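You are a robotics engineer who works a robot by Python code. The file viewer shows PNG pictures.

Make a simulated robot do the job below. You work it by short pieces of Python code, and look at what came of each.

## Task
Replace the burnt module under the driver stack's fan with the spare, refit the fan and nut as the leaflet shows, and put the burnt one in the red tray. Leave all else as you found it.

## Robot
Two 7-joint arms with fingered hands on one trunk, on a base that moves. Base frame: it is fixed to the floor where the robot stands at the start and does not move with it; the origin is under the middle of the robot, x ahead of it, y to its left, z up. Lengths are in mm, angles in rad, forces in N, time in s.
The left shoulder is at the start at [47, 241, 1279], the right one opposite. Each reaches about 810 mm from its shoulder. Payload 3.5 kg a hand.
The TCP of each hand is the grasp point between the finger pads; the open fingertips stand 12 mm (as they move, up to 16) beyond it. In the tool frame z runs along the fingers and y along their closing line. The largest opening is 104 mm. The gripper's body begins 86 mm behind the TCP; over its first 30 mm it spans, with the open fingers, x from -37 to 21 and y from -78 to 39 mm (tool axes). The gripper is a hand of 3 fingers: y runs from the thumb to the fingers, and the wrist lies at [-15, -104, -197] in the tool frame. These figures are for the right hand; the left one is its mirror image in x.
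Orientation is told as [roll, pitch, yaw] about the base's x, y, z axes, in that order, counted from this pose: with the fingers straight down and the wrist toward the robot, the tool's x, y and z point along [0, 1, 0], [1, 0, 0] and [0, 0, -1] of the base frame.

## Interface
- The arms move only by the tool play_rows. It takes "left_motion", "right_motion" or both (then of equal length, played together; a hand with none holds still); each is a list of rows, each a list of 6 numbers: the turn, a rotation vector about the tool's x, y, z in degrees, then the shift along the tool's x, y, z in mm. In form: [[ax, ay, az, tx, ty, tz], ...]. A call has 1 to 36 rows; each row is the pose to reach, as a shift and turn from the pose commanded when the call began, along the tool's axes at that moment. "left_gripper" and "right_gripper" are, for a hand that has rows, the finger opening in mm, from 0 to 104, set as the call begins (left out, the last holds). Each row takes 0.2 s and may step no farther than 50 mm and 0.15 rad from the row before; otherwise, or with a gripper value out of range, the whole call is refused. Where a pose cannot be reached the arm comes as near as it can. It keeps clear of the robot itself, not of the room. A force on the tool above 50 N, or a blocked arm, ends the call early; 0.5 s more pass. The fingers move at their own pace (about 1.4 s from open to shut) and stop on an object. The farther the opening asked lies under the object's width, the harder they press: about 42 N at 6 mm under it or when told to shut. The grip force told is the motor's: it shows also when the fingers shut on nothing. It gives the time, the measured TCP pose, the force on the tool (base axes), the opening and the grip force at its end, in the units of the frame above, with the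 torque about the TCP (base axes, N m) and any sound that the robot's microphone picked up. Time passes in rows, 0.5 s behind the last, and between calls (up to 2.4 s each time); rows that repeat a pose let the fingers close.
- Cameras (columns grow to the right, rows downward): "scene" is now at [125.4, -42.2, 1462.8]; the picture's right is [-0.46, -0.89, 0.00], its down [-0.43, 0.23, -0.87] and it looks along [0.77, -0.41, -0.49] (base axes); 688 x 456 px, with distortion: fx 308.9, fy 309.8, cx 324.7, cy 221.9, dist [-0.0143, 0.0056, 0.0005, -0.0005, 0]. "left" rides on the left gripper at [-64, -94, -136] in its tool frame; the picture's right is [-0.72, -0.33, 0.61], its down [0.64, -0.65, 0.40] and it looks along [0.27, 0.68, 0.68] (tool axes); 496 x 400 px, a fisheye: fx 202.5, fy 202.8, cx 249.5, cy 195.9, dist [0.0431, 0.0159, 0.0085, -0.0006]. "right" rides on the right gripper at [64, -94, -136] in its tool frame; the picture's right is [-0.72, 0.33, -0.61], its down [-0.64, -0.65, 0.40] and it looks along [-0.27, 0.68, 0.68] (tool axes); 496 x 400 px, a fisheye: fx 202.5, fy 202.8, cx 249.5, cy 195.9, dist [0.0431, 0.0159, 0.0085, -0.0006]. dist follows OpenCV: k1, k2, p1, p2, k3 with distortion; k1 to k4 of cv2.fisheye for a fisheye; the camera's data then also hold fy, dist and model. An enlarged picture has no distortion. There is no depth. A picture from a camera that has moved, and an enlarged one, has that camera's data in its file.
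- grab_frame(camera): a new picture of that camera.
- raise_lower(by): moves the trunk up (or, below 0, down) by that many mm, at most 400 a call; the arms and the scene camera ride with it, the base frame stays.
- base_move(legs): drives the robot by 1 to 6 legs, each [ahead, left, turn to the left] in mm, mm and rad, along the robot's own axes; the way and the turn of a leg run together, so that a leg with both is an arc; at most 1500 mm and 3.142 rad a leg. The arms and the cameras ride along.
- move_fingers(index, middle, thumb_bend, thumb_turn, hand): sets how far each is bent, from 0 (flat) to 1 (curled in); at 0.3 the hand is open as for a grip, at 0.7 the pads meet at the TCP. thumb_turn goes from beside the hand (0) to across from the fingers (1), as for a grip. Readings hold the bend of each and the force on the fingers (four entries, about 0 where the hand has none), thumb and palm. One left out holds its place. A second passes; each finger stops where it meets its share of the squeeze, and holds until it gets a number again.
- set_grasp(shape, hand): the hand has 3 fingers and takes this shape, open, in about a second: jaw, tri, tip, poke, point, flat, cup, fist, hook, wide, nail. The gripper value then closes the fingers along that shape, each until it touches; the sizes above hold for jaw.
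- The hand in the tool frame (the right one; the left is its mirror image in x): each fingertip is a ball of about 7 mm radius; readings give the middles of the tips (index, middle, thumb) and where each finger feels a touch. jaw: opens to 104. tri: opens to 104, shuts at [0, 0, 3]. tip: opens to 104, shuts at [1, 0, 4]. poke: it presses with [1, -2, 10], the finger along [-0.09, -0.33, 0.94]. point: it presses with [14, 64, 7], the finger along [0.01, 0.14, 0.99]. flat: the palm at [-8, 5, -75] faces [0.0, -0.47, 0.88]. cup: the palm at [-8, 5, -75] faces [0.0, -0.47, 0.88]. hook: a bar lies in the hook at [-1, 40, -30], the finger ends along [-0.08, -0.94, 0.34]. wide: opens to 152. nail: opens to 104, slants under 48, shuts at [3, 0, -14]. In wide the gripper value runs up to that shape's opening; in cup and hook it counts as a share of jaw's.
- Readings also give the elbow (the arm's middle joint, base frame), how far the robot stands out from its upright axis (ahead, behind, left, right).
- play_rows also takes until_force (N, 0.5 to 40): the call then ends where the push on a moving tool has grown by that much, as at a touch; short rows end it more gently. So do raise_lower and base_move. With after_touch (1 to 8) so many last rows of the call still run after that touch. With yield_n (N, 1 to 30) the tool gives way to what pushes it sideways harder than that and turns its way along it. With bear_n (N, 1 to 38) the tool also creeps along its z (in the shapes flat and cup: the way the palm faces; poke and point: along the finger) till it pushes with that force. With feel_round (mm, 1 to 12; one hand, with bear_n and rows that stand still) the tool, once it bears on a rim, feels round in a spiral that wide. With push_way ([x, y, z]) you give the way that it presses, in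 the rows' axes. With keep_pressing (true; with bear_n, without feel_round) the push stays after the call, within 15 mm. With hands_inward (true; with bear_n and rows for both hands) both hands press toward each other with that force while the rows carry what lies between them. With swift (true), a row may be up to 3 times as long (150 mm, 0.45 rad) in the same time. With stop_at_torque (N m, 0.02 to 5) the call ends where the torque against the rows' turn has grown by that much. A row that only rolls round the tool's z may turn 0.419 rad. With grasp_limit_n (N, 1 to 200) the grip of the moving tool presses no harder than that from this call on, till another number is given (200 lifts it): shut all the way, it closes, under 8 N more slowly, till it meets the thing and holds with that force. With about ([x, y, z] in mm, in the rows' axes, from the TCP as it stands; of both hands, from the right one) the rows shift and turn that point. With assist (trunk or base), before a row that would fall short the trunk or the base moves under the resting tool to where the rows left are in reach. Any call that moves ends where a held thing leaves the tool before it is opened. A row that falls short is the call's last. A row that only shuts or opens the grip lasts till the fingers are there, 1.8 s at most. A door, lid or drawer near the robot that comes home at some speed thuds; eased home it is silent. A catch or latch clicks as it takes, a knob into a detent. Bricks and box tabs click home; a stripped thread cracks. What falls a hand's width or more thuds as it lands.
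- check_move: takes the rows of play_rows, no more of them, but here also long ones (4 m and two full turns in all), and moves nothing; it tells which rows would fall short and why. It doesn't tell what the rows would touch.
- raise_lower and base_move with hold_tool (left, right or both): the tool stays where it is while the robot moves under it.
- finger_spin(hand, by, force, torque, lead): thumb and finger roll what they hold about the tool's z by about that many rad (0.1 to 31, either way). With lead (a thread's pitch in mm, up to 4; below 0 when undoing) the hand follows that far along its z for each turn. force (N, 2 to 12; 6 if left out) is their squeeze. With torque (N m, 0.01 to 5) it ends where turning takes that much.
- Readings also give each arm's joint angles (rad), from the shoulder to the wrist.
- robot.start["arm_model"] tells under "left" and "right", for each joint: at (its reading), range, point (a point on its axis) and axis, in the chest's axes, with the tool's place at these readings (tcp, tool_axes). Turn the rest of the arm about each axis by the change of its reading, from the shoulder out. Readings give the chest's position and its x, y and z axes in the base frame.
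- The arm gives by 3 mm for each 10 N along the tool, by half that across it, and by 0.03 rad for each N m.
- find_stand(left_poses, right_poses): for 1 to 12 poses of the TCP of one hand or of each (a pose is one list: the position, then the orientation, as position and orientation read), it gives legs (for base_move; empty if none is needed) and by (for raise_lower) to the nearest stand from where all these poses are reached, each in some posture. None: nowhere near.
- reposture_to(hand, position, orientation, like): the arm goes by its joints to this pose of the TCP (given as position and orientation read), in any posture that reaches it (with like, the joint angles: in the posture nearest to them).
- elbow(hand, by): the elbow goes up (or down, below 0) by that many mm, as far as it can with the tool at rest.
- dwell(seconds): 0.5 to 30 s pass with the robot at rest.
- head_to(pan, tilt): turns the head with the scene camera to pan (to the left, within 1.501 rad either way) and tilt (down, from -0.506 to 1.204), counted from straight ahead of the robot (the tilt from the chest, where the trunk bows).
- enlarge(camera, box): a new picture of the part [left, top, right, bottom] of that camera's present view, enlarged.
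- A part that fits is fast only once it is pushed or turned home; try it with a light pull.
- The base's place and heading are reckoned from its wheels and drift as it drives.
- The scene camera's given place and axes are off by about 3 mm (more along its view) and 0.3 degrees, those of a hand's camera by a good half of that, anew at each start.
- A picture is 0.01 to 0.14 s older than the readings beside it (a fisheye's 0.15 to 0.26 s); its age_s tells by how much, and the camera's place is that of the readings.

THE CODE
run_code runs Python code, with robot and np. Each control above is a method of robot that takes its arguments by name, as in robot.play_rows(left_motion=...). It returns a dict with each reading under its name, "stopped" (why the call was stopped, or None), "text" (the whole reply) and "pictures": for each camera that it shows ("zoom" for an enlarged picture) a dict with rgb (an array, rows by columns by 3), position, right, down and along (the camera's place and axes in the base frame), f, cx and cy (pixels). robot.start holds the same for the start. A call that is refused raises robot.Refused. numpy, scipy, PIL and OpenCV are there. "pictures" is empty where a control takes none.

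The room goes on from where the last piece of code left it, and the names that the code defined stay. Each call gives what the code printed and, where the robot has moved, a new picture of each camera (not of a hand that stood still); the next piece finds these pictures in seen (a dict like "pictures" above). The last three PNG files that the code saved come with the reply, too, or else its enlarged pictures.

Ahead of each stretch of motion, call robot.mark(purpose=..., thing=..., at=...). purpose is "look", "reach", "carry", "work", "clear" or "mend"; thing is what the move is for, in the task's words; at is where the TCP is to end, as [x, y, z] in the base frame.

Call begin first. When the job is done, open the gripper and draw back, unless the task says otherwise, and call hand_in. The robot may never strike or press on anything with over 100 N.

Request:
begin()

```text
The code runs in /workdir/runs/start0.
clock: 0.0
left_position: [465.8, 90.6, 1020.9]
left_orientation: [0.0, -0.001, -0.001]
left_force: [0.0, 0.1, 0.4]
left_moment: [0.01, 0.01, 0.0]
left_grip_width: 103.8
left_grasp_force: 0.1
left_shape: jaw
left_bend: [0.3, 0.3, 0.3, 0.97]
left_finger forces: [0.0, 0.0, 0.1, 0.1, 0.0, 0.0]
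left_fingertips: [[-5.6, 57.9, 3.3], [10.8, 58.9, 3.9], [0.3, -58.9, 1.8]]
left_joint angles: [0.602, 0.113, -0.583, 2.068, 0.03, -1.904, 0.602]
left_elbow: [218.8, 259.3, 1031.4]
right_position: [450.0, -251.7, 954.9]
right_orientation: [0.0, 0.0, 0.0]
right_force: [-0.6, 0.0, -0.3]
right_moment: [-0.02, 0.0, -0.01]
right_grip_width: 103.8
right_grasp_force: 0.2
right_shape: jaw
right_bend: [0.3, 0.3, 0.3, 0.97]
right_finger forces: [0.0, 0.1, 0.0, 0.0, 0.0, 0.0]
right_fingertips: [[5.8, 58.2, 3.0], [-11.2, 59.4, 3.7], [-0.2, -59.3, 2.1]]
right_joint angles: [0.288, 0.569, -0.29, 2.155, 0.356, -1.541, 0.52]
right_elbow: [129.0, -398.2, 1029.5]
trunk travel left (down, up): [-375.0, 379.0]
robot x, y, heading: [0.6, 3.7, 0.002]
stands out: [541.0, 240.0, 327.0, 468.0]
chest position: [26.6, 0.3, 1280.3]
chest axes: [[0.9972, 0.0, -0.0753], [0.0, 1.0, 0.0], [0.0753, 0.0, 0.9972]]
head pan, tilt: [-0.483, 0.508]
at 0 s; pictures: scene, right, left
```

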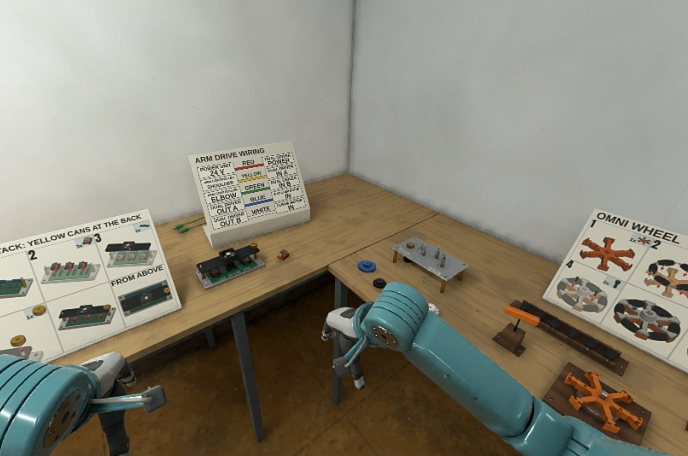

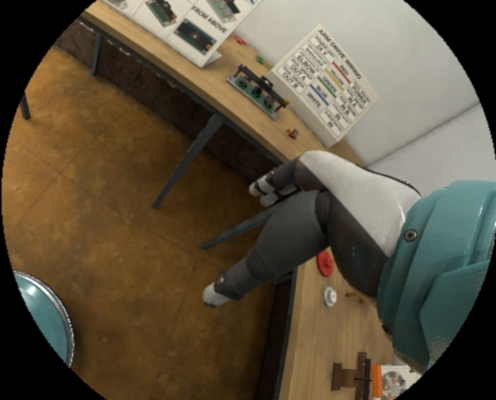

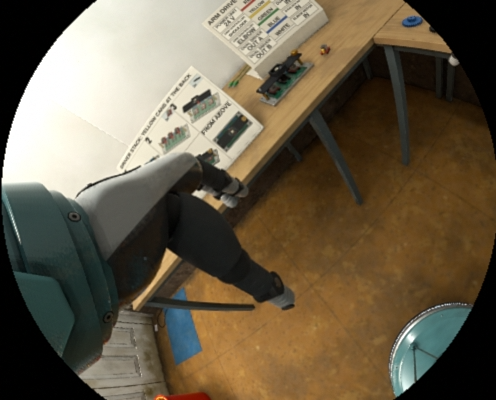

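```python
from PIL import Image
print(robot.start.keys())
print(robot.start['arm_model'])
r=robot.enlarge(camera='scene',box=[180,220,310,310]); print(r['text'])
r=robot.enlarge(camera='scene',box=[0,200,190,370])
r=robot.enlarge(camera='scene',box=[160,130,330,260])
```

```text
dict_keys(['stopped', 'text', 'clock', 'left_position', 'left_orientation', 'left_force', 'left_moment', 'left_grip_width', 'left_grasp_force', 'left_shape', 'left_bend', 'left_finger forces', 'left_fingertips', 'left_joint angles', 'left_elbow', 'right_position', 'right_orientation', 'right_force', 'right_moment', 'right_grip_width', 'right_grasp_force', 'right_shape', 'right_bend', 'right_finger forces', 'right_fingertips', 'right_joint angles', 'right_elbow', 'trunk travel left (down, up)', 'robot x, y, heading', 'stands out', 'chest position', 'chest axes', 'head pan, tilt', 'pictures', 'arm_model'])
{'left': {'at': [0.60161, 0.11432, -0.58311, 2.06769, 0.03054, -1.90485, 0.60231], 'range': [[-1.15192, 2.96706], [-0.40143, 2.56563], [-2.56563, 2.56563], [0.03491, 2.51327], [-2.86234, 2.86234], [-2.00713, 2.00713], [-3.00197, 3.00197]], 'point': [[20.0, 173.5, 0.0], [20.0, 240.5, 0.0], [70.9, 250.8, -74.1], [210.4, 259.2, -234.9], [267.3, 206.9, -182.1], [337.0, 105.6, -38.2], [373.3, 105.6, -79.5]], 'axis': [[0.0, -1.0, 0.0], [0.8244, 0.0, 0.5659], [-0.5623, -0.1141, 0.8191], [-0.4, -0.8293, -0.3901], [-0.3682, 0.5352, -0.7603], [-0.4255, -0.8241, -0.3741], [-0.6603, 0.0, 0.751]], 'slides': [False, False, False, False, False, False, False], 'tcp': [456.0, 90.5, -227.0], 'tool_axes': [[-0.0001, 1.0, 0.0], [0.9972, 0.0001, 0.0754], [0.0754, 0.0, -0.9972]]}, 'right': {'at': [0.28746, 0.5688, -0.28903, 2.15513, 0.35657, -1.54043, 0.52063], 'range': [[-1.15192, 2.96706], [-0.40143, 2.56563], [-2.56563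, 2.56563], [0.03491, 2.51327], [-2.86234, 2.86234], [-2.00713, 2.00713], [-3.00197, 3.00197]], 'point': [[20.0, -173.5, 0.0], [20.0, -240.5, 0.0], [41.6, -289.3, -73.1], [119.7, -396.1, -240.1], [200.5, -360.9, -208.5], [327.6, -266.7, -104.5], [363.9, -266.7, -145.8]], 'axis': [[0.0, -1.0, 0.0], [-0.959, 0.0, -0.2835], [0.2389, -0.5386, -0.808], [0.127, -0.8076, 0.5759], [0.6712, 0.4975, 0.5495], [0.3739, -0.8673, 0.3285], [0.6601, 0.0001, -0.7511]], 'slides': [False, False, False, False, False, False, False], 'tcp': [446.5, -251.6, -293.3], 'tool_axes': [[-0.0003, 1.0, -0.0001], [0.9972, 0.0003, 0.0752], [0.0752, -0.0001, -0.9972]]}}
5.02 times; it has an f, cx and cy of its own
at 0 s; pictures: 002_zoom.png, 003_zoom.png, 004_zoom.png
```

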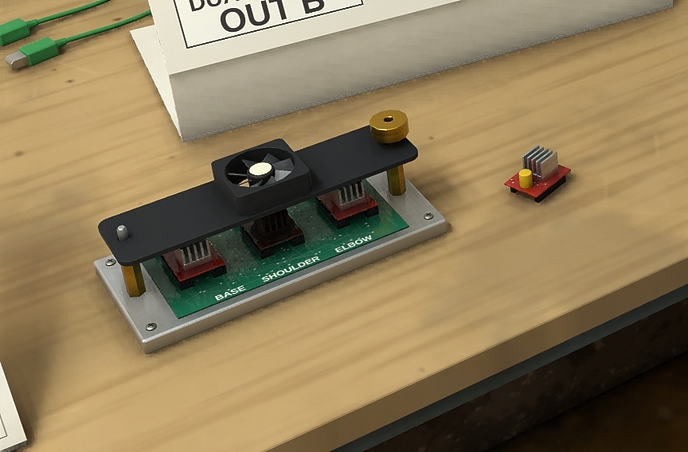

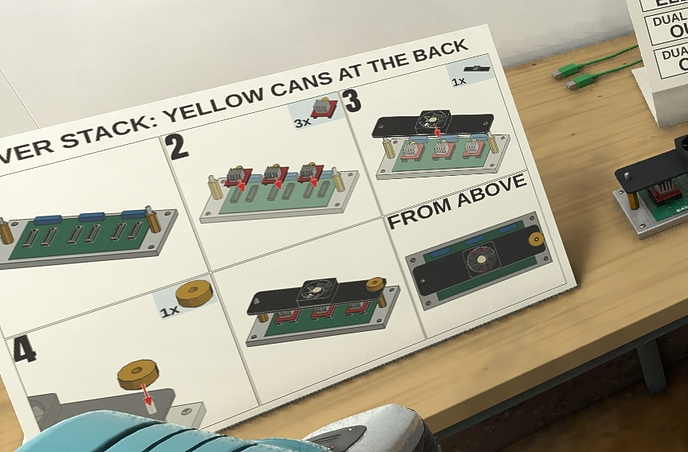

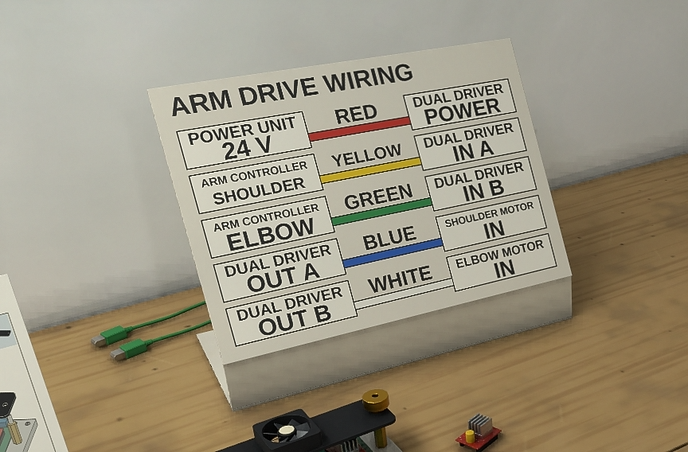

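```python
start_scene=robot.start['pictures']['scene']
print({k:v for k,v in start_scene.items() if k!='rgb'})
z0=robot.enlarge(camera='scene',box=[185,225,300,300])['pictures']['zoom']
robot.mark(purpose='look',thing='red tray and leaflet',at=[465.8,90.6,1020.9])
r=robot.head_to(pan=0.35,tilt=0.55)
print(r['text'])
```

```text
{'position': array([ 125.4,  -42.2, 1462.8]), 'right': array([-0.4642, -0.8857,  0.    ]), 'down': array([-0.4314,  0.2261, -0.8734]), 'along': array([ 0.7736, -0.4055, -0.487 ]), 'f': 308.9, 'cx': 324.7, 'cy': 221.9, 'fy': 309.8, 'dist': array([-0.0143,  0.0056,  0.0005, -0.0005,  0.    ]), 'model': 'radial', 'age_s': 0.023}
clock: 1.6
left_position: [465.8, 90.6, 1020.9]
left_orientation: [0.0, -0.001, -0.001]
left_force: [-0.9, -0.6, -0.6]
left_moment: [0.01, 0.01, 0.0]
left_grip_width: 103.8
left_grasp_force: 0.0
left_shape: jaw
left_bend: [0.3, 0.3, 0.3, 0.97]
left_finger forces: [0.0, 0.1, 0.1, 0.0, 0.0, 0.1]
left_fingertips: [[-5.6, 57.9, 3.3], [10.8, 58.9, 3.9], [0.3, -58.9, 1.8]]
left_joint angles: [0.602, 0.113, -0.583, 2.068, 0.03, -1.904, 0.602]
left_elbow: [218.8, 259.3, 1031.4]
right_position: [450.0, -251.7, 954.9]
right_orientation: [0.0, 0.0, 0.0]
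right_force: [0.3, -0.1, -0.1]
right_moment: [-0.03, -0.01, -0.03]
right_grip_width: 103.8
right_grasp_force: 0.0
right_shape: jaw
right_bend: [0.3, 0.3, 0.3, 0.97]
right_finger forces: [0.1, 0.1, 0.1, 0.0, 0.0, 0.1]
right_fingertips: [[5.8, 58.2, 3.0], [-11.2, 59.4, 3.7], [-0.2, -59.3, 2.1]]
right_joint angles: [0.288, 0.569, -0.29, 2.155, 0.356, -1.541, 0.52]
right_elbow: [129.0, -398.2, 1029.5]
trunk travel left (down, up): [-375.0, 379.0]
robot x, y, heading: [0.6, 3.7, 0.002]
stands out: [541.0, 240.0, 327.0, 468.0]
chest position: [26.6, 0.3, 1280.3]
chest axes: [[0.9972, 0.0, -0.0753], [0.0, 1.0, 0.0], [0.0753, 0.0, 0.9972]]
head pan, tilt: [0.349, 0.552]
at 2 s; pictures: scene, 005_zoom.png
```

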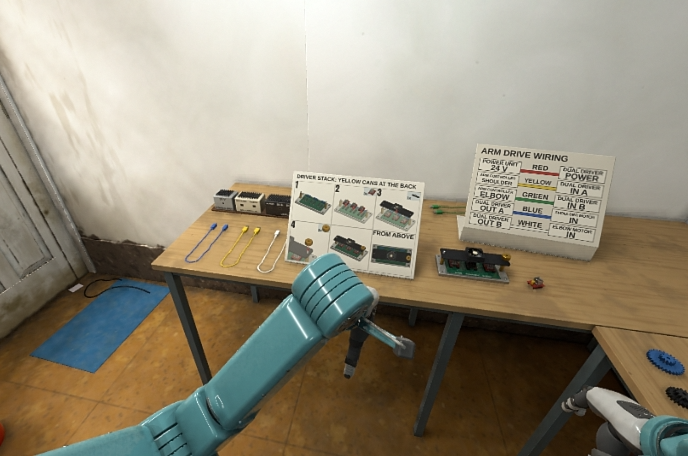

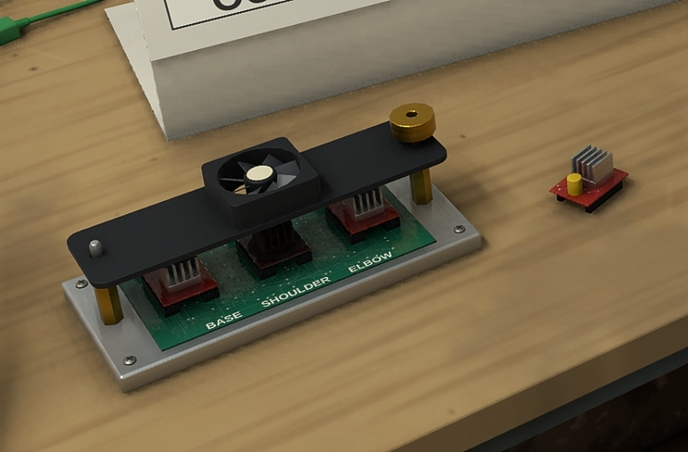

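```python
z1=robot.enlarge(camera='scene',box=[430,230,560,300])['pictures']['zoom']
robot.enlarge(camera='scene',box=[280,165,430,285])
robot.enlarge(camera='right',box=[260,220,440,400])
```

```text
at 2 s; pictures: 008_zoom.png, 009_zoom.png, 010_zoom.png
```

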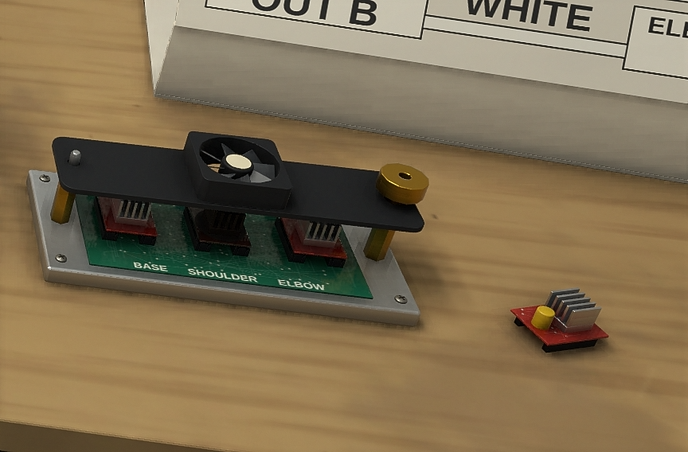

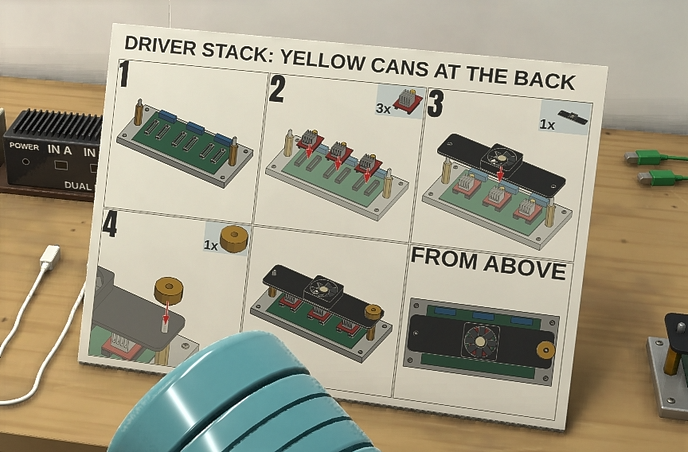

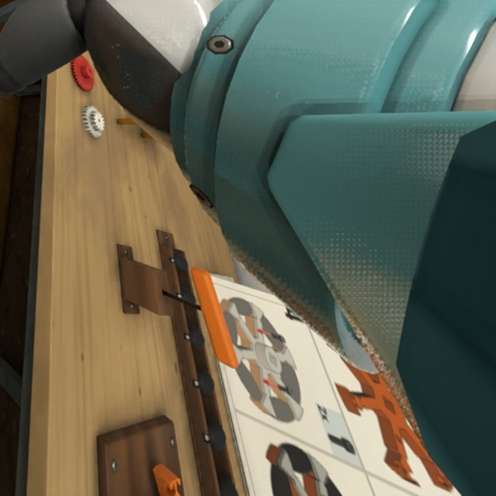

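```python
robot.enlarge(camera='scene',box=[332,178,425,232])
robot.enlarge(camera='left',box=[100,300,260,400])
robot.mark(purpose='look',thing='red tray',at=[450,-251.7,954.9])
r=robot.head_to(pan=-1.45,tilt=0.6)
```

```text
at 4 s; pictures: scene, 011_zoom.png, 012_zoom.png
```

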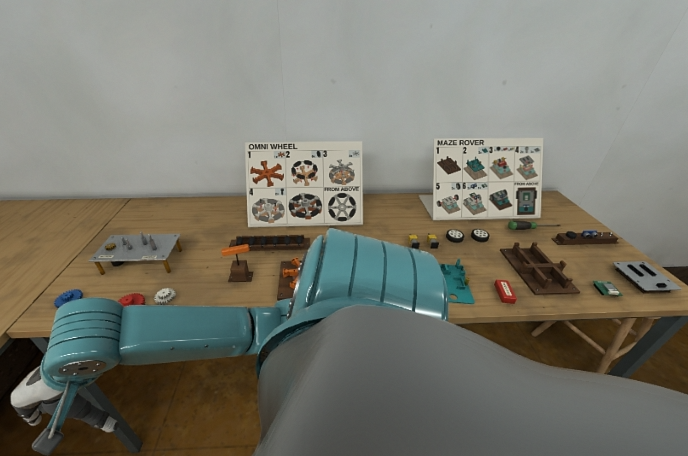

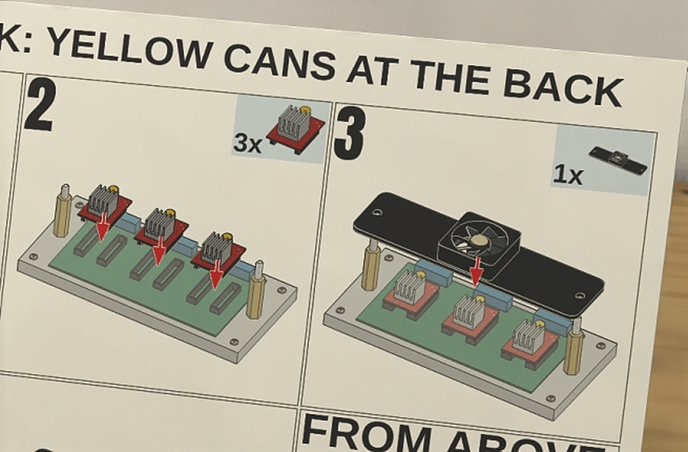

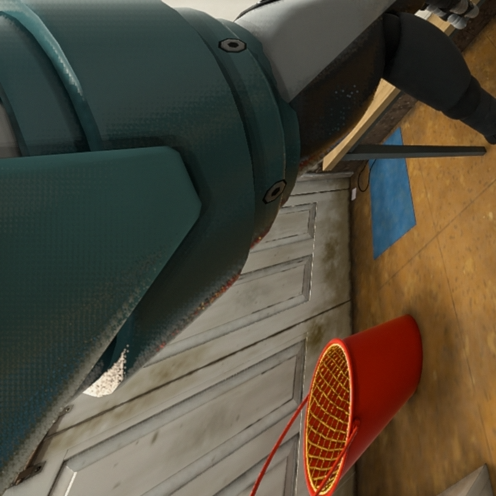

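```python
robot.enlarge(camera='right',box=[170,0,330,140])
robot.enlarge(camera='scene',box=[400,200,688,330])
robot.enlarge(camera='left',box=[180,0,340,140])
```

```text
at 4 s; pictures: 015_zoom.png, 016_zoom.png, 017_zoom.png
```

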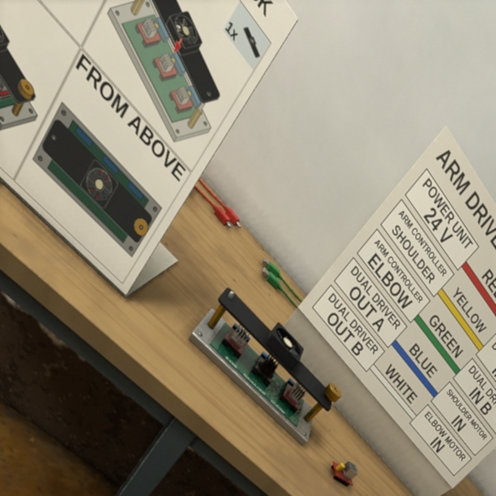

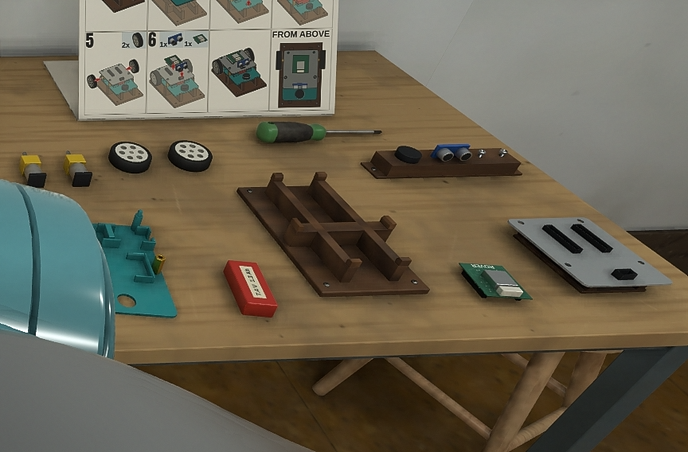

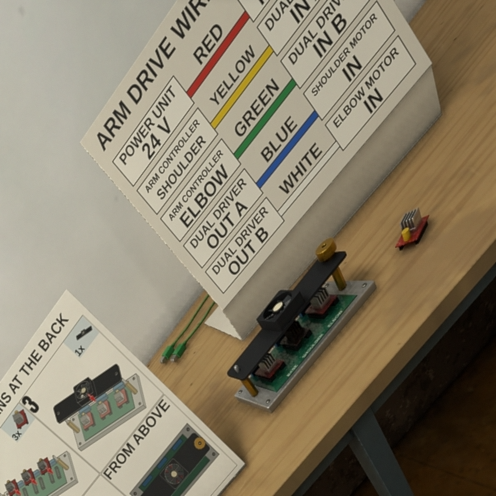

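```python
import cv2
from scipy.spatial.transform import Rotation as Rot
def ray(p,u,v):
    f=p['f']; fy=p.get('fy',f)
    K=np.array([[f,0,p['cx']],[0,fy,p['cy']],[0,0,1.]])
    m=p.get('model')
    pt=np.array([[[u,v]]],float)
    if m=='radial': x,y=cv2.undistortPoints(pt,K,np.array(p['dist'],float))[0,0]
    elif m is not None and 'fish' in m: x,y=cv2.fisheye.undistortPoints(pt,K,np.array(p['dist'],float))[0,0]
    else: x,y=(u-p['cx'])/f,(v-p['cy'])/fy
    d=x*np.array(p['right'])+y*np.array(p['down'])+np.array(p['along'])
    return np.array(p['position'],float),d/np.linalg.norm(d)
def proj(p,P):
    d=np.array(P,float)-p['position']
    c=np.array([d@p['right'],d@p['down'],d@p['along']])
    f=p['f']; fy=p.get('fy',f)
    K=np.array([[f,0,p['cx']],[0,fy,p['cy']],[0,0,1.]])
    m=p.get('model')
    if m=='radial': return cv2.projectPoints(c[None],np.zeros(3),np.zeros(3),K,np.array(p['dist'],float))[0].ravel()
    if m is not None and 'fish' in m: return cv2.fisheye.projectPoints(c[None,None],np.zeros(3),np.zeros(3),K,np.array(p['dist'],float))[0].ravel()
    return np.array([f*c[0]/c[2]+p['cx'],fy*c[1]/c[2]+p['cy']])
def atz(p,u,v,z):
    o,d=ray(p,u,v); return o+d*(z-o[2])/d[2]
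def tri(*obs):
    A=np.zeros((3,3));b=np.zeros(3);rs=[]
    for p,u,v in obs:
        o,d=ray(p,u,v);M=np.eye(3)-np.outer(d,d);A+=M;b+=M@o;rs.append((o,M))
    P=np.linalg.solve(A,b)
    return P.round(1),[round(float(np.linalg.norm(M@(P-o))),1) for o,M in rs]
zr=robot.enlarge(camera='right',box=[215,55,305,145])['pictures']['zoom']
zl=robot.enlarge(camera='left',box=[250,30,340,120])['pictures']['zoom']
print({k:v for k,v in zr.items() if k!='rgb'})
robot.mark(purpose='look',thing='red tray',at=[465.8,90.6,1020.9])
r=robot.head_to(pan=1.45,tilt=0.5)
```

```text
{'position': array([ 354.9, -187.4, 1089.5]), 'right': array([ 0.3259, -0.7186,  0.6144]), 'down': array([-0.6519, -0.6415, -0.4045]), 'along': array([ 0.6847, -0.2687, -0.6774]), 'f': 869.7, 'cx': 193.0, 'cy': 718.2, 'age_s': 0.215}
at 7 s; pictures: scene, 018_zoom.png, 019_zoom.png
```

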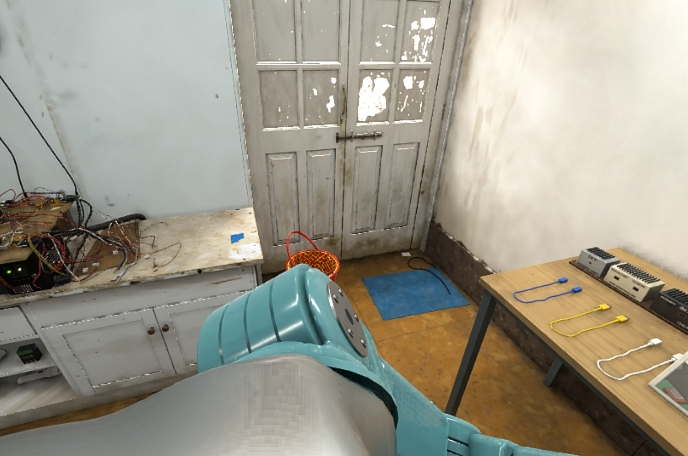

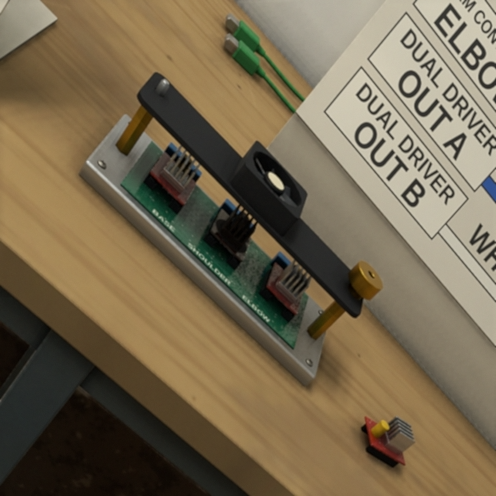

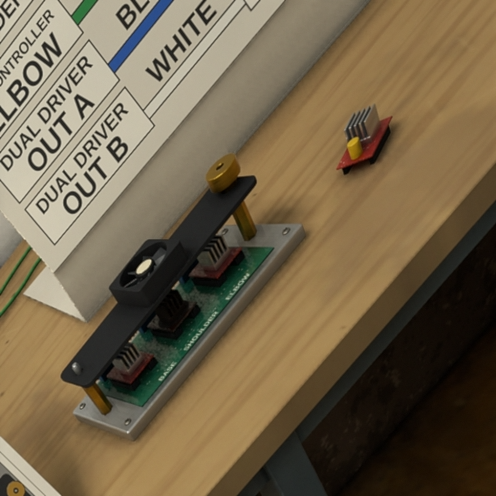

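```python
print('nut top',tri((z0,412,114),(z1,404.5,175.5),(zr,371,274),(zl,222,166)))
print('fan hub',tri((z0,259,174),(z1,238,161),(zr,276,181),(zl,145,266)))
print('left pin top',tri((z0,95,243),(z1,75,153),(zr,165,84),(zl,76,366)))
print('can top',tri((z0,574,178),(z1,544,311),(zr,384,424),(zl,353,142)))
print('screw FL',tri((z0,130,360),(z1,61,258),(zr,102,164),(zl,128,421)))
print('screw FR',tri((z0,459,229),(z1,401,299),(zr,309,362),(zl,286,231)))
print('screw BL',tri((z0,81,284),(z1,45,178),(zl,83,406)))
print('base corner FL bottom',tri((z0,125,392),(z1,48,281),(zr,81,172),(zl,133,440)))
print('base corner FR bottom',tri((z0,482,247),(z1,418,325),(zr,308,385)))
```

```text
nut top (array([1041.3, -242.6,  869.5]), [1.7, 1.8, 1.6, 1.6])
fan hub (array([1027.6, -151. ,  866.2]), [1.0, 1.6, 1.6, 1.0])
left pin top (array([1016.2,  -59.3,  856.9]), [1.8, 1.7, 1.1, 1.2])
can top (array([1010.5, -327.2,  815.8]), [1.5, 2.3, 1.6, 0.8])
screw FL (array([974.1, -61.8, 807.2]), [1.4, 1.7, 1.2, 0.9])
screw FR (array([1004.3, -253.1,  807.6]), [1.4, 1.9, 1.6, 1.0])
screw BL (array([1059.2,  -48.7,  803.3]), [1.5, 1.5, 0.1])
base corner FL bottom (array([961.7, -55.6, 797.8]), [0.9, 2.1, 1.9, 1.8])
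base corner FR bottom (array([ 990.1, -262.5,  801.8]), [0.9, 1.8, 1.9])
at 7 s; pictures: none, as the robot has not moved
```

```python
sL=seen['scene']
robot.enlarge(camera='scene',box=[0,170,270,350])
robot.enlarge(camera='scene',box=[470,230,688,400])
s0=start_scene
for n,(u,v) in dict(corner=(328,265),front_l=(130,358),side_edge=(480,365),backcorner=(348,173),signL=(213,248),signR=(311,222),leafR=(182,307),wall=(170,222),gearblue=(366,266)).items():
    print(n,atz(s0,u,v,800).round())
for n,(u,v) in dict(tblFL=(480,278),tblBL=(620,247)).items():
    print(n,atz(sL,u,v,800).round())
import os;print(os.listdir('.'))
```

```text
corner [ 897. -460.  800.]
front_l [792. 152. 800.]
side_edge [ 377. -598.  800.]
backcorner [ 1657. -1007.   800.]
signL [1196. -120.  800.]
signR [1205. -540.  800.]
leafR [918.  19. 800.]
wall [1495.   11.  800.]
gearblue [ 830. -575.  800.]
tblFL [676. 842. 800.]
tblBL [1333.  953.  800.]
['now.json', '.link', '.new', '.mark', '.shown', 'printed.txt', 'pics']
at 7 s; pictures: 022_zoom.png, 023_zoom.png
```

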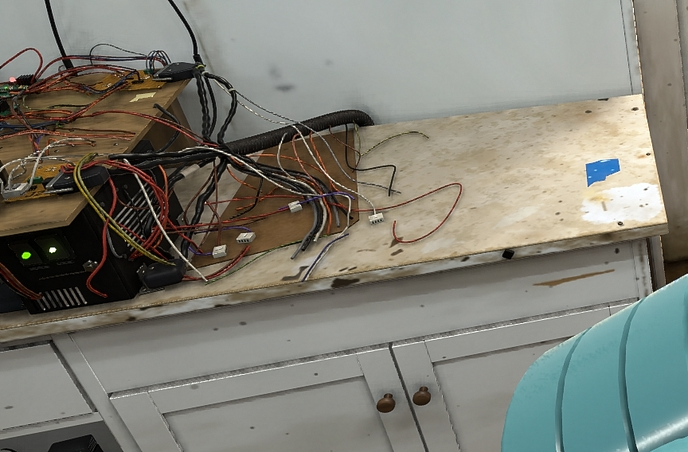

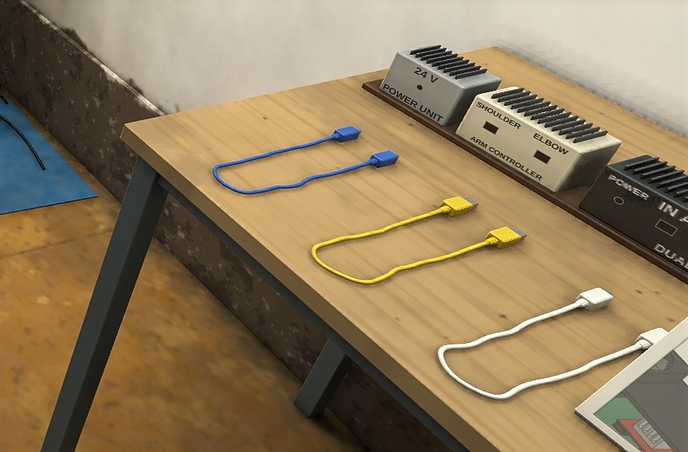

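```python
robot.mark(purpose='look',thing='driver stack and cards',at=[450,-251.7,954.9])
r=robot.head_to(pan=0.0,tilt=0.5)
s2=r['pictures']['scene']
pl=robot.grab_frame(camera='left')['pictures']['left']
pr=robot.grab_frame(camera='right')['pictures']['right']
def save(p,name,scale=2,box=None):
    im=Image.fromarray(p['rgb'])
    if box: im=im.crop(box)
    im.resize((int(im.width*scale),int(im.height*scale)),Image.LANCZOS).save(name)
save(s2,'a.png');save(pl,'b.png');save(pr,'c.png')
```

```text
Traceback (most recent call last):
  File "code9", line 4, in <module>
    s2=r['pictures']['scene']
       ~~~~~~~~~~~~~^^^^^^^^^
KeyError: 'scene'
at 9 s; pictures: scene
```

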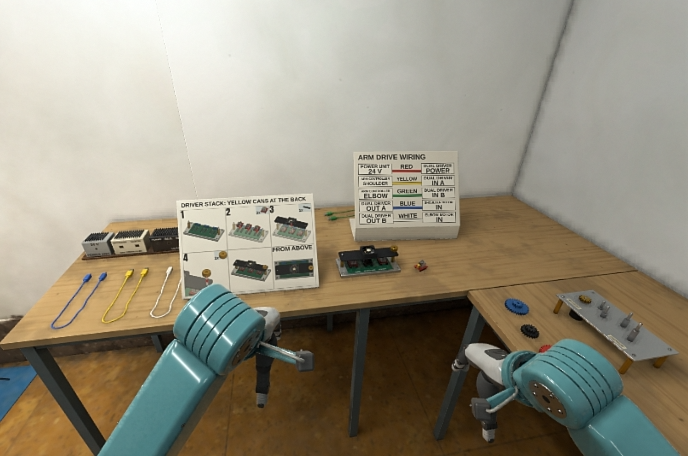

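```python
def grab(c): return robot.grab_frame(camera=c)['pictures'][c]
def zoom(c,box): return robot.enlarge(camera=c,box=[int(b) for b in box])['pictures']['zoom']
s2=grab('scene');pl=grab('left');pr=grab('right')
def save(p,name,scale=2,box=None):
    im=Image.fromarray(p['rgb'])
    if box: im=im.crop(box)
    im.resize((int(im.width*scale),int(im.height*scale)),Image.LANCZOS).save(name)
save(s2,'a.png');save(pl,'b.png');save(pr,'c.png')
```

```text
at 9 s; pictures: a.png, b.png, c.png
```

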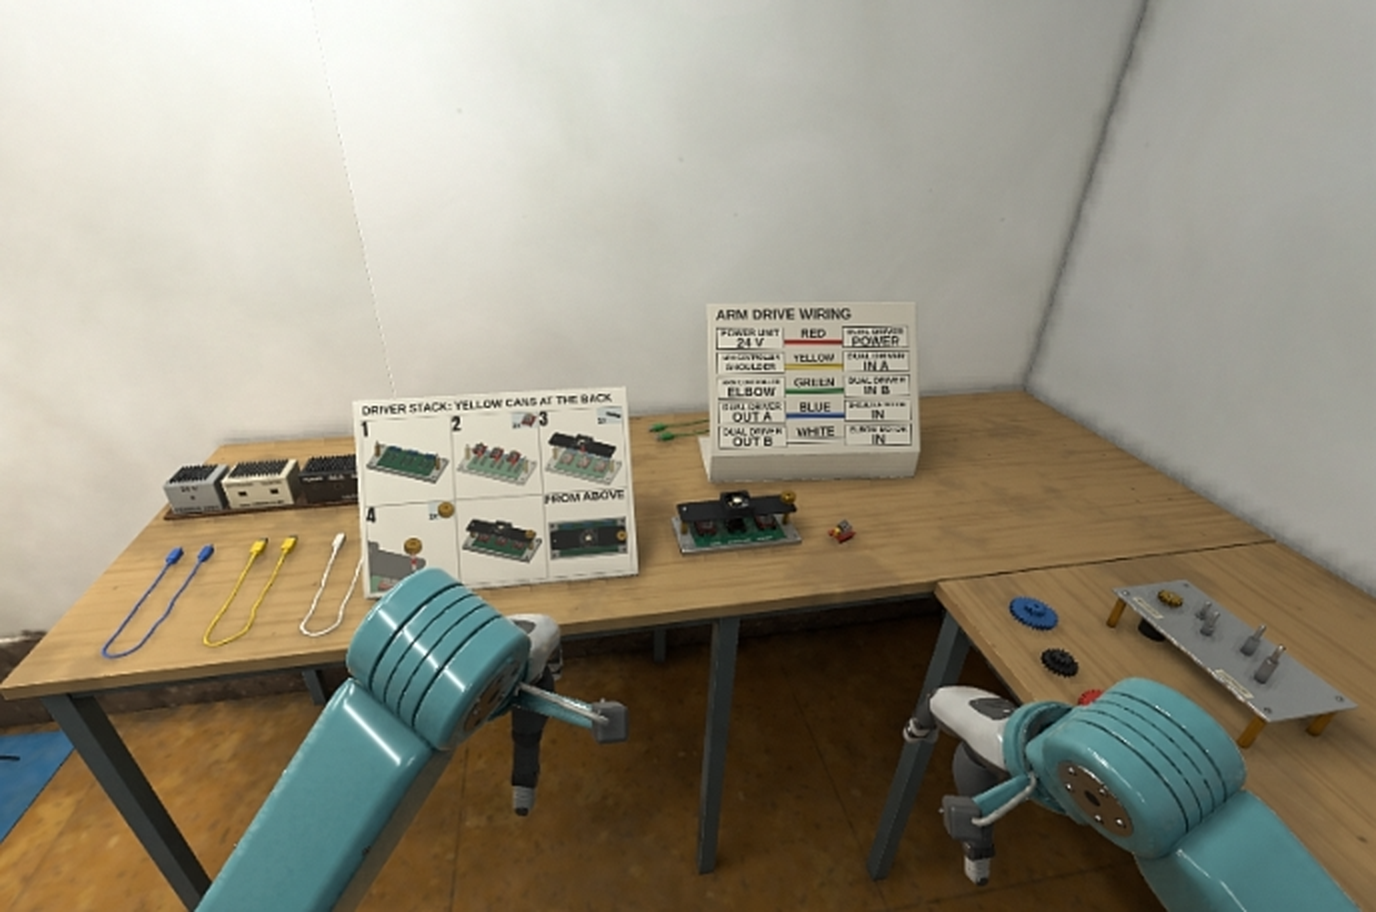

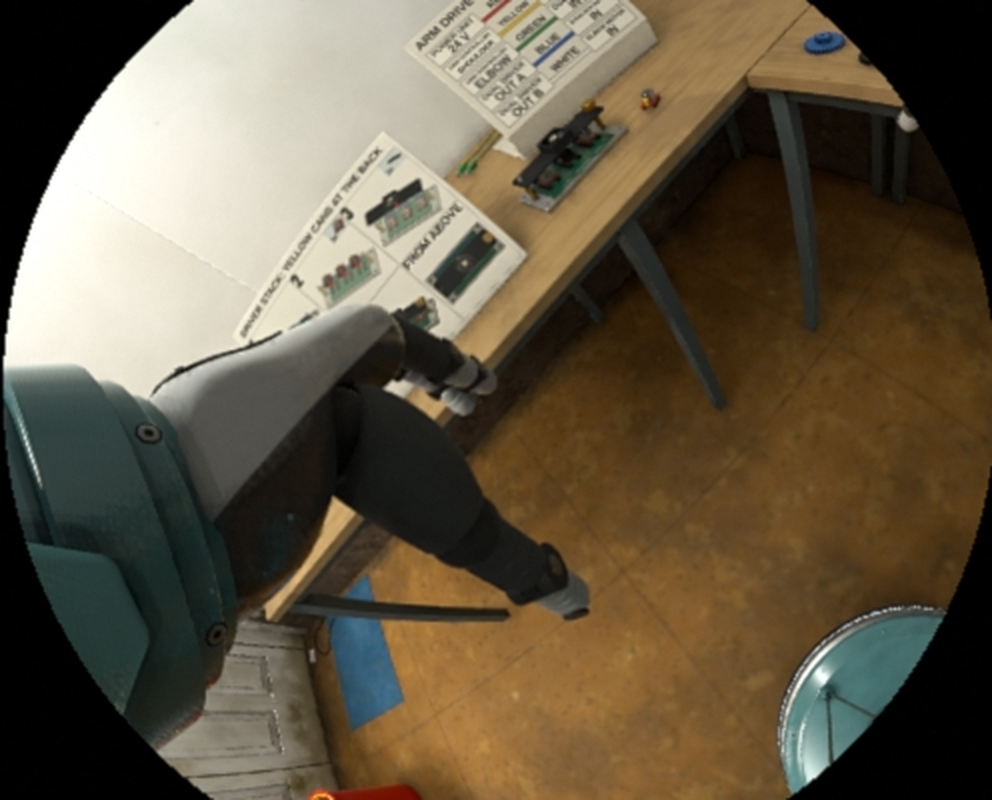

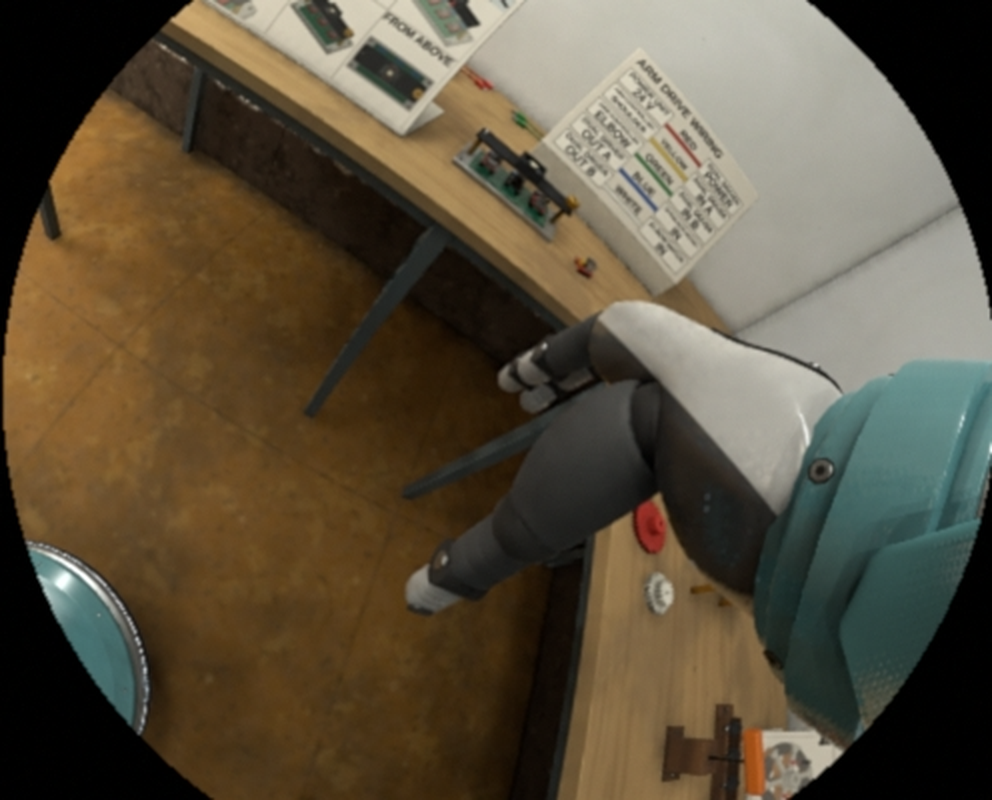

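```python
h=lambda u,v:((u-.5)/2,(v-.5)/2)
print('leaf TR',tri((s2,*h(625,387)),(pl,*h(384,131))))
print('leaf BR',tri((s2,*h(638,575)),(pl,*h(526,257)),(pr,*h(404,135))))
print('leaf TL',tri((s2,*h(353,402)),(pl,*h(234,335))))
print('sign TL',tri((s2,*h(707,304)),(pl,*h(403,47)),(pr,*h(639,49))))
print('sign TR',tri((s2,*h(915,302)),(pr,*h(757,194))))
print('sign ML',tri((s2,*h(709,452)),(pl,*h(507,138)),(pr,*h(540,147))))
print('sign BL',tri((s2,*h(711,481)),(pl,*h(525,160))))
print('sign BR',tri((s2,*h(914,476)),(pl,*h(658,43)),(pr,*h(655,295))))
print('leg foot',atz(s2,*h(708,872),0),atz(s2,*h(875,878),0))
print('edge',atz(s2,*h(2,686),800),atz(s2,*h(938,583),800),atz(s2,*h(1030,700),800))
print('base rim',atz(pl,*h(780,720),100),atz(pl,*h(850,622),100),atz(pr,*h(148,690),100))
th=0.16
R_=[[1041,-243,865,0,0,th],[1028,-151,812,0,0,th],[1015,-330,808,0,0,th-1.0],[1028,-151,950,0,0,th]]
L_=[[1028,-151,860,0,0,th],[1028,-151,950,0,0,th]]
print(robot.find_stand(right_poses=R_)['text'])
print(robot.find_stand(right_poses=R_,left_poses=L_)['text'])
```

```text
leaf TR (array([1061.1,   41.4, 1064. ]), [0.5, 0.5])
leaf BR (array([917.9,  22.5, 797.9]), [3.3, 3.9, 3.7])
leaf TL (array([1005.2,  460.7, 1063.6]), [0.8, 0.8])
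sign TL (array([1344.4, -111.8, 1121.1]), [1.1, 2.9, 2.0])
sign TR (array([1351.3, -524. , 1122.5]), [3.5, 3.5])
sign ML (array([1245.1, -122.9,  839.1]), [2.9, 6.1, 5.4])
sign BL (array([1215.2, -122.2,  789.2]), [1.9, 1.9])
sign BR (array([1207.4, -533.8,  805.4]), [2.5, 4.3, 3.6])
leg foot [ 869.43329907 -126.28149012    0.        ] [ 856.89055326 -488.34453667    0.        ]
edge [690.16401785 851.69826342 800.        ] [ 891.95310691 -458.07134134  800.        ] [ 670.45520696 -486.38710969  800.        ]
base rim [124.60691131 205.70949536 100.        ] [224.3082421  -31.64321797 100.        ] [ 105.7614946  -203.54934039  100.        ]
legs: [[375.0, 0.0, 0.0]]
by: -200.0
legs: [[450.0, -150.0, 0.0]]
by: -200.0
at 9 s; pictures: scene
```

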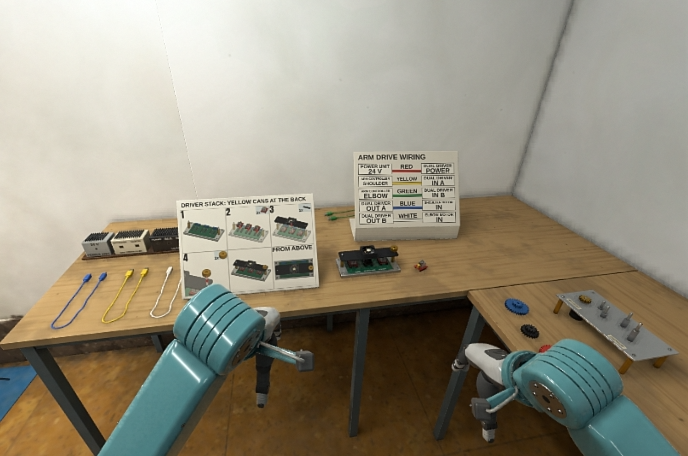

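```python
for n,o in dict(A=[(z0,549,190),(z1,511,310),(zr,366,417)],B=[(z0,586,207),(z1,545,343)],C=[(z0,629,173),(z1,608,335),(zl,392,117)]).items():
    print(n,[atz(p,u,v,807).round(1) for p,u,v in o])
print('can',atz(z0,574,178,816),atz(z1,544,311,816))
AM=robot.start['arm_model']
def fk(hand,q):
    m=AM[hand];R=np.eye(3);t=np.zeros(3);pts=[]
    for i in range(7):
        a=np.array(m['axis'][i]);p=np.array(m['point'][i]);pts.append(R@p+t)
        Ri=Rot.from_rotvec(a/np.linalg.norm(a)*(q[i]-m['at'][i])).as_matrix()
        t=t+R@(p-Ri@p);R=R@Ri
    return R@np.array(m['tcp'])+t, R@np.array(m['tool_axes']).T, pts
R0=np.array([[0,1,0],[1,0,0],[0,0,-1.]]).T
def Rof(rpy): return Rot.from_euler('xyz',rpy).as_matrix()@R0
from scipy.optimize import least_squares
def ik(hand,P,R,stand,dz=0,q0=None):
    Rs=Rot.from_euler('z',stand[2]).as_matrix()
    Rc=Rs@np.array([[0.9972,0,-0.0753],[0,1,0],[0.0753,0,0.9972]]).T
    c=np.array([stand[0],stand[1],0])+Rs@np.array([26.6,0,1280.3+dz])
    Pl=Rc.T@(np.array(P)-c);Rl=Rc.T@R
    m=AM[hand];rg=np.array(m['range']);q0=np.array(m['at']) if q0 is None else q0
    def f(q):
        p,r,_=fk(hand,q)
        return np.r_[p-Pl,200*Rot.from_matrix(r@Rl.T).as_rotvec(),0.5*(q-q0)]
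    s=least_squares(f,np.clip(q0,rg[:,0]+.06,rg[:,1]-.06),bounds=(rg[:,0]+.05,rg[:,1]-.05))
    return s.x.round(2),round(float(np.linalg.norm(s.fun[:6])),1),(Rc@fk(hand,s.x)[2][3]+c).round()
st=(490,-190,0.14)
for yaw in np.arange(-2,2.6,0.4):
    print(round(yaw,1),'R mod',ik('right',[1028,-151,815],Rof([0,0,yaw]),st),'R spare',ik('right',[1015,-335,810],Rof([0,0,yaw]),st))
for yaw in np.arange(-2,1.3,0.4):
    print(round(yaw,1),'L mod',ik('left',[1028,-151,815],Rof([0,0,yaw]),st))
```

```text
A [array([1020. , -314.4,  807. ]), array([1013.7, -311.7,  807. ]), array([1018.7, -316.4,  807. ])]
B [array([ 993.2, -328. ,  807. ]), array([ 989.2, -324.9,  807. ])]
C [array([1014.2, -364.3,  807. ]), array([1009.1, -360.4,  807. ]), array([1007.4, -358.8,  807. ])]
can [1012.5437181  -328.32836977  816.        ] [1007.08986243 -324.78430362  816.        ]
-2.0 R mod (array([ 1.17, -0.35, -1.55,  0.23,  1.04, -1.58,  2.79]), 57.7, array([ 793., -258., 1155.])) R spare (array([ 0.95, -0.12, -0.43,  0.44, -0.15, -1.81,  2.45]), 0.0, array([ 806., -339., 1107.]))
-1.6 R mod (array([ 1.14, -0.35, -1.57,  0.3 ,  0.84, -1.55,  2.51]), 39.9, array([ 788., -259., 1147.])) R spare (array([ 0.7 , -0.06, -0.44,  0.91, -0.35, -1.85,  2.06]), 0.0, array([ 761., -364., 1051.]))
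-1.2 R mod (array([ 1.11, -0.35, -1.56,  0.34,  0.65, -1.48,  2.23]), 17.2, array([ 784., -259., 1139.])) R spare (array([ 0.55,  0.02, -0.49,  1.21, -0.4 , -1.74,  1.72]), 0.0, array([ 727., -393., 1022.]))
-0.8 R mod (array([ 0.82, -0.32, -0.73,  0.64, -0.36, -1.47,  1.72]), 0.0, array([ 757., -281., 1087.])) R spare (array([ 0.43,  0.12, -0.51,  1.42, -0.36, -1.57,  1.39]), 0.0, array([ 699., -427., 1005.]))
-0.4 R mod (array([ 0.65, -0.18, -0.72,  1.01, -0.37, -1.36,  1.31]), 0.0, array([ 735., -326., 1043.])) R spare (array([ 0.34,  0.22, -0.48,  1.56, -0.23, -1.35,  1.04]), 0.0, array([ 679., -461.,  999.]))
-0.0 R mod (array([ 0.57, -0.06, -0.69,  1.2 , -0.23, -1.19,  0.89]), 0.0, array([ 724., -362., 1025.])) R spare (array([ 0.3 ,  0.34, -0.45,  1.62,  0.03, -1.15,  0.65]), 0.0, array([ 672., -496., 1003.]))
0.4 R mod (array([ 0.56,  0.03, -0.67,  1.26,  0.07, -1.03,  0.42]), 0.0, array([ 728., -391., 1023.])) R spare (array([ 0.33,  0.45, -0.47,  1.59,  0.4 , -0.99,  0.2 ]), 0.0, array([ 681., -527., 1017.]))
0.8 R mod (array([ 0.62,  0.09, -0.65,  1.19,  0.46, -0.95, -0.13]), 0.0, array([ 745., -407., 1032.])) R spare (array([ 0.39,  0.47, -0.42,  1.47,  0.79, -0.98, -0.41]), 0.0, array([ 697., -531., 1027.]))
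1.2 R mod (array([ 0.7 ,  0.04, -0.53,  1.  ,  0.76, -1.04, -0.77]), 0.0, array([ 763., -392., 1048.])) R spare (array([ 0.49,  0.38, -0.3 ,  1.27,  1.  , -1.2 , -1.01]), 0.0, array([ 721., -506., 1030.]))
1.6 R mod (array([ 0.87, -0.08, -0.34,  0.6 ,  0.83, -1.21, -1.38]), 0.0, array([ 796., -355., 1089.])) R spare (array([ 0.64,  0.3 , -0.26,  0.99,  1.03, -1.43, -1.48]), 0.0, array([ 759., -478., 1049.]))
2.0 R mod (array([ 1.08, -0.17, -0.15,  0.2 ,  0.7 , -1.27, -1.86]), 17.4, array([ 825., -330., 1144.])) R spare (array([ 0.87,  0.21, -0.25,  0.6 ,  0.94, -1.6 , -1.95]), 0.0, array([ 805., -443., 1090.]))
2.4 R mod (array([ 1.1 , -0.19, -0.25,  0.2 ,  0.7 , -1.4 , -2.14]), 40.5, array([ 825., -321., 1150.])) R spare (array([ 1.08,  0.09, -0.14,  0.2 ,  0.63, -1.63, -2.4 ]), 10.4, array([ 839., -408., 1141.]))
-2.0 L mod (array([ 1.09, -0.27, -0.44,  0.2 ,  0.89, -1.25, -1.95]), 46.9, array([ 771.,   -2., 1150.]))
-1.6 L mod (array([ 1.07, -0.27, -0.29,  0.2 ,  0.81, -1.11, -1.67]), 21.9, array([ 769.,    3., 1144.]))
-1.2 L mod (array([ 0.92, -0.24, -0.31,  0.47,  0.7 , -1.03, -1.22]), 0.0, array([ 746.,    8., 1105.]))
-0.8 L mod (array([ 0.73, -0.12, -0.59,  0.89,  0.57, -0.93, -0.52]), 0.0, array([ 708.,   32., 1057.]))
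-0.4 L mod (array([ 0.67, -0.09, -0.73,  1.04,  0.23, -0.92,  0.16]), 0.0, array([ 693.,   35., 1044.]))
-0.0 L mod (array([ 0.65, -0.16, -0.76,  1.03, -0.12, -1.04,  0.7 ]), 0.0, array([ 688.,   12., 1043.]))
0.4 L mod (array([ 0.71, -0.28, -0.8 ,  0.85, -0.32, -1.19,  1.17]), 0.0, array([ 700.,  -21., 1061.]))
0.8 L mod (array([ 1.05, -0.35, -1.57,  0.51,  0.42, -1.28,  1.83]), 5.0, array([ 745.,  -43., 1127.]))
1.2 L mod (array([ 1.08, -0.35, -1.57,  0.52,  0.53, -1.42,  2.14]), 31.3, array([ 749.,  -43., 1132.]))
at 9 s; pictures: none, as the robot has not moved
```

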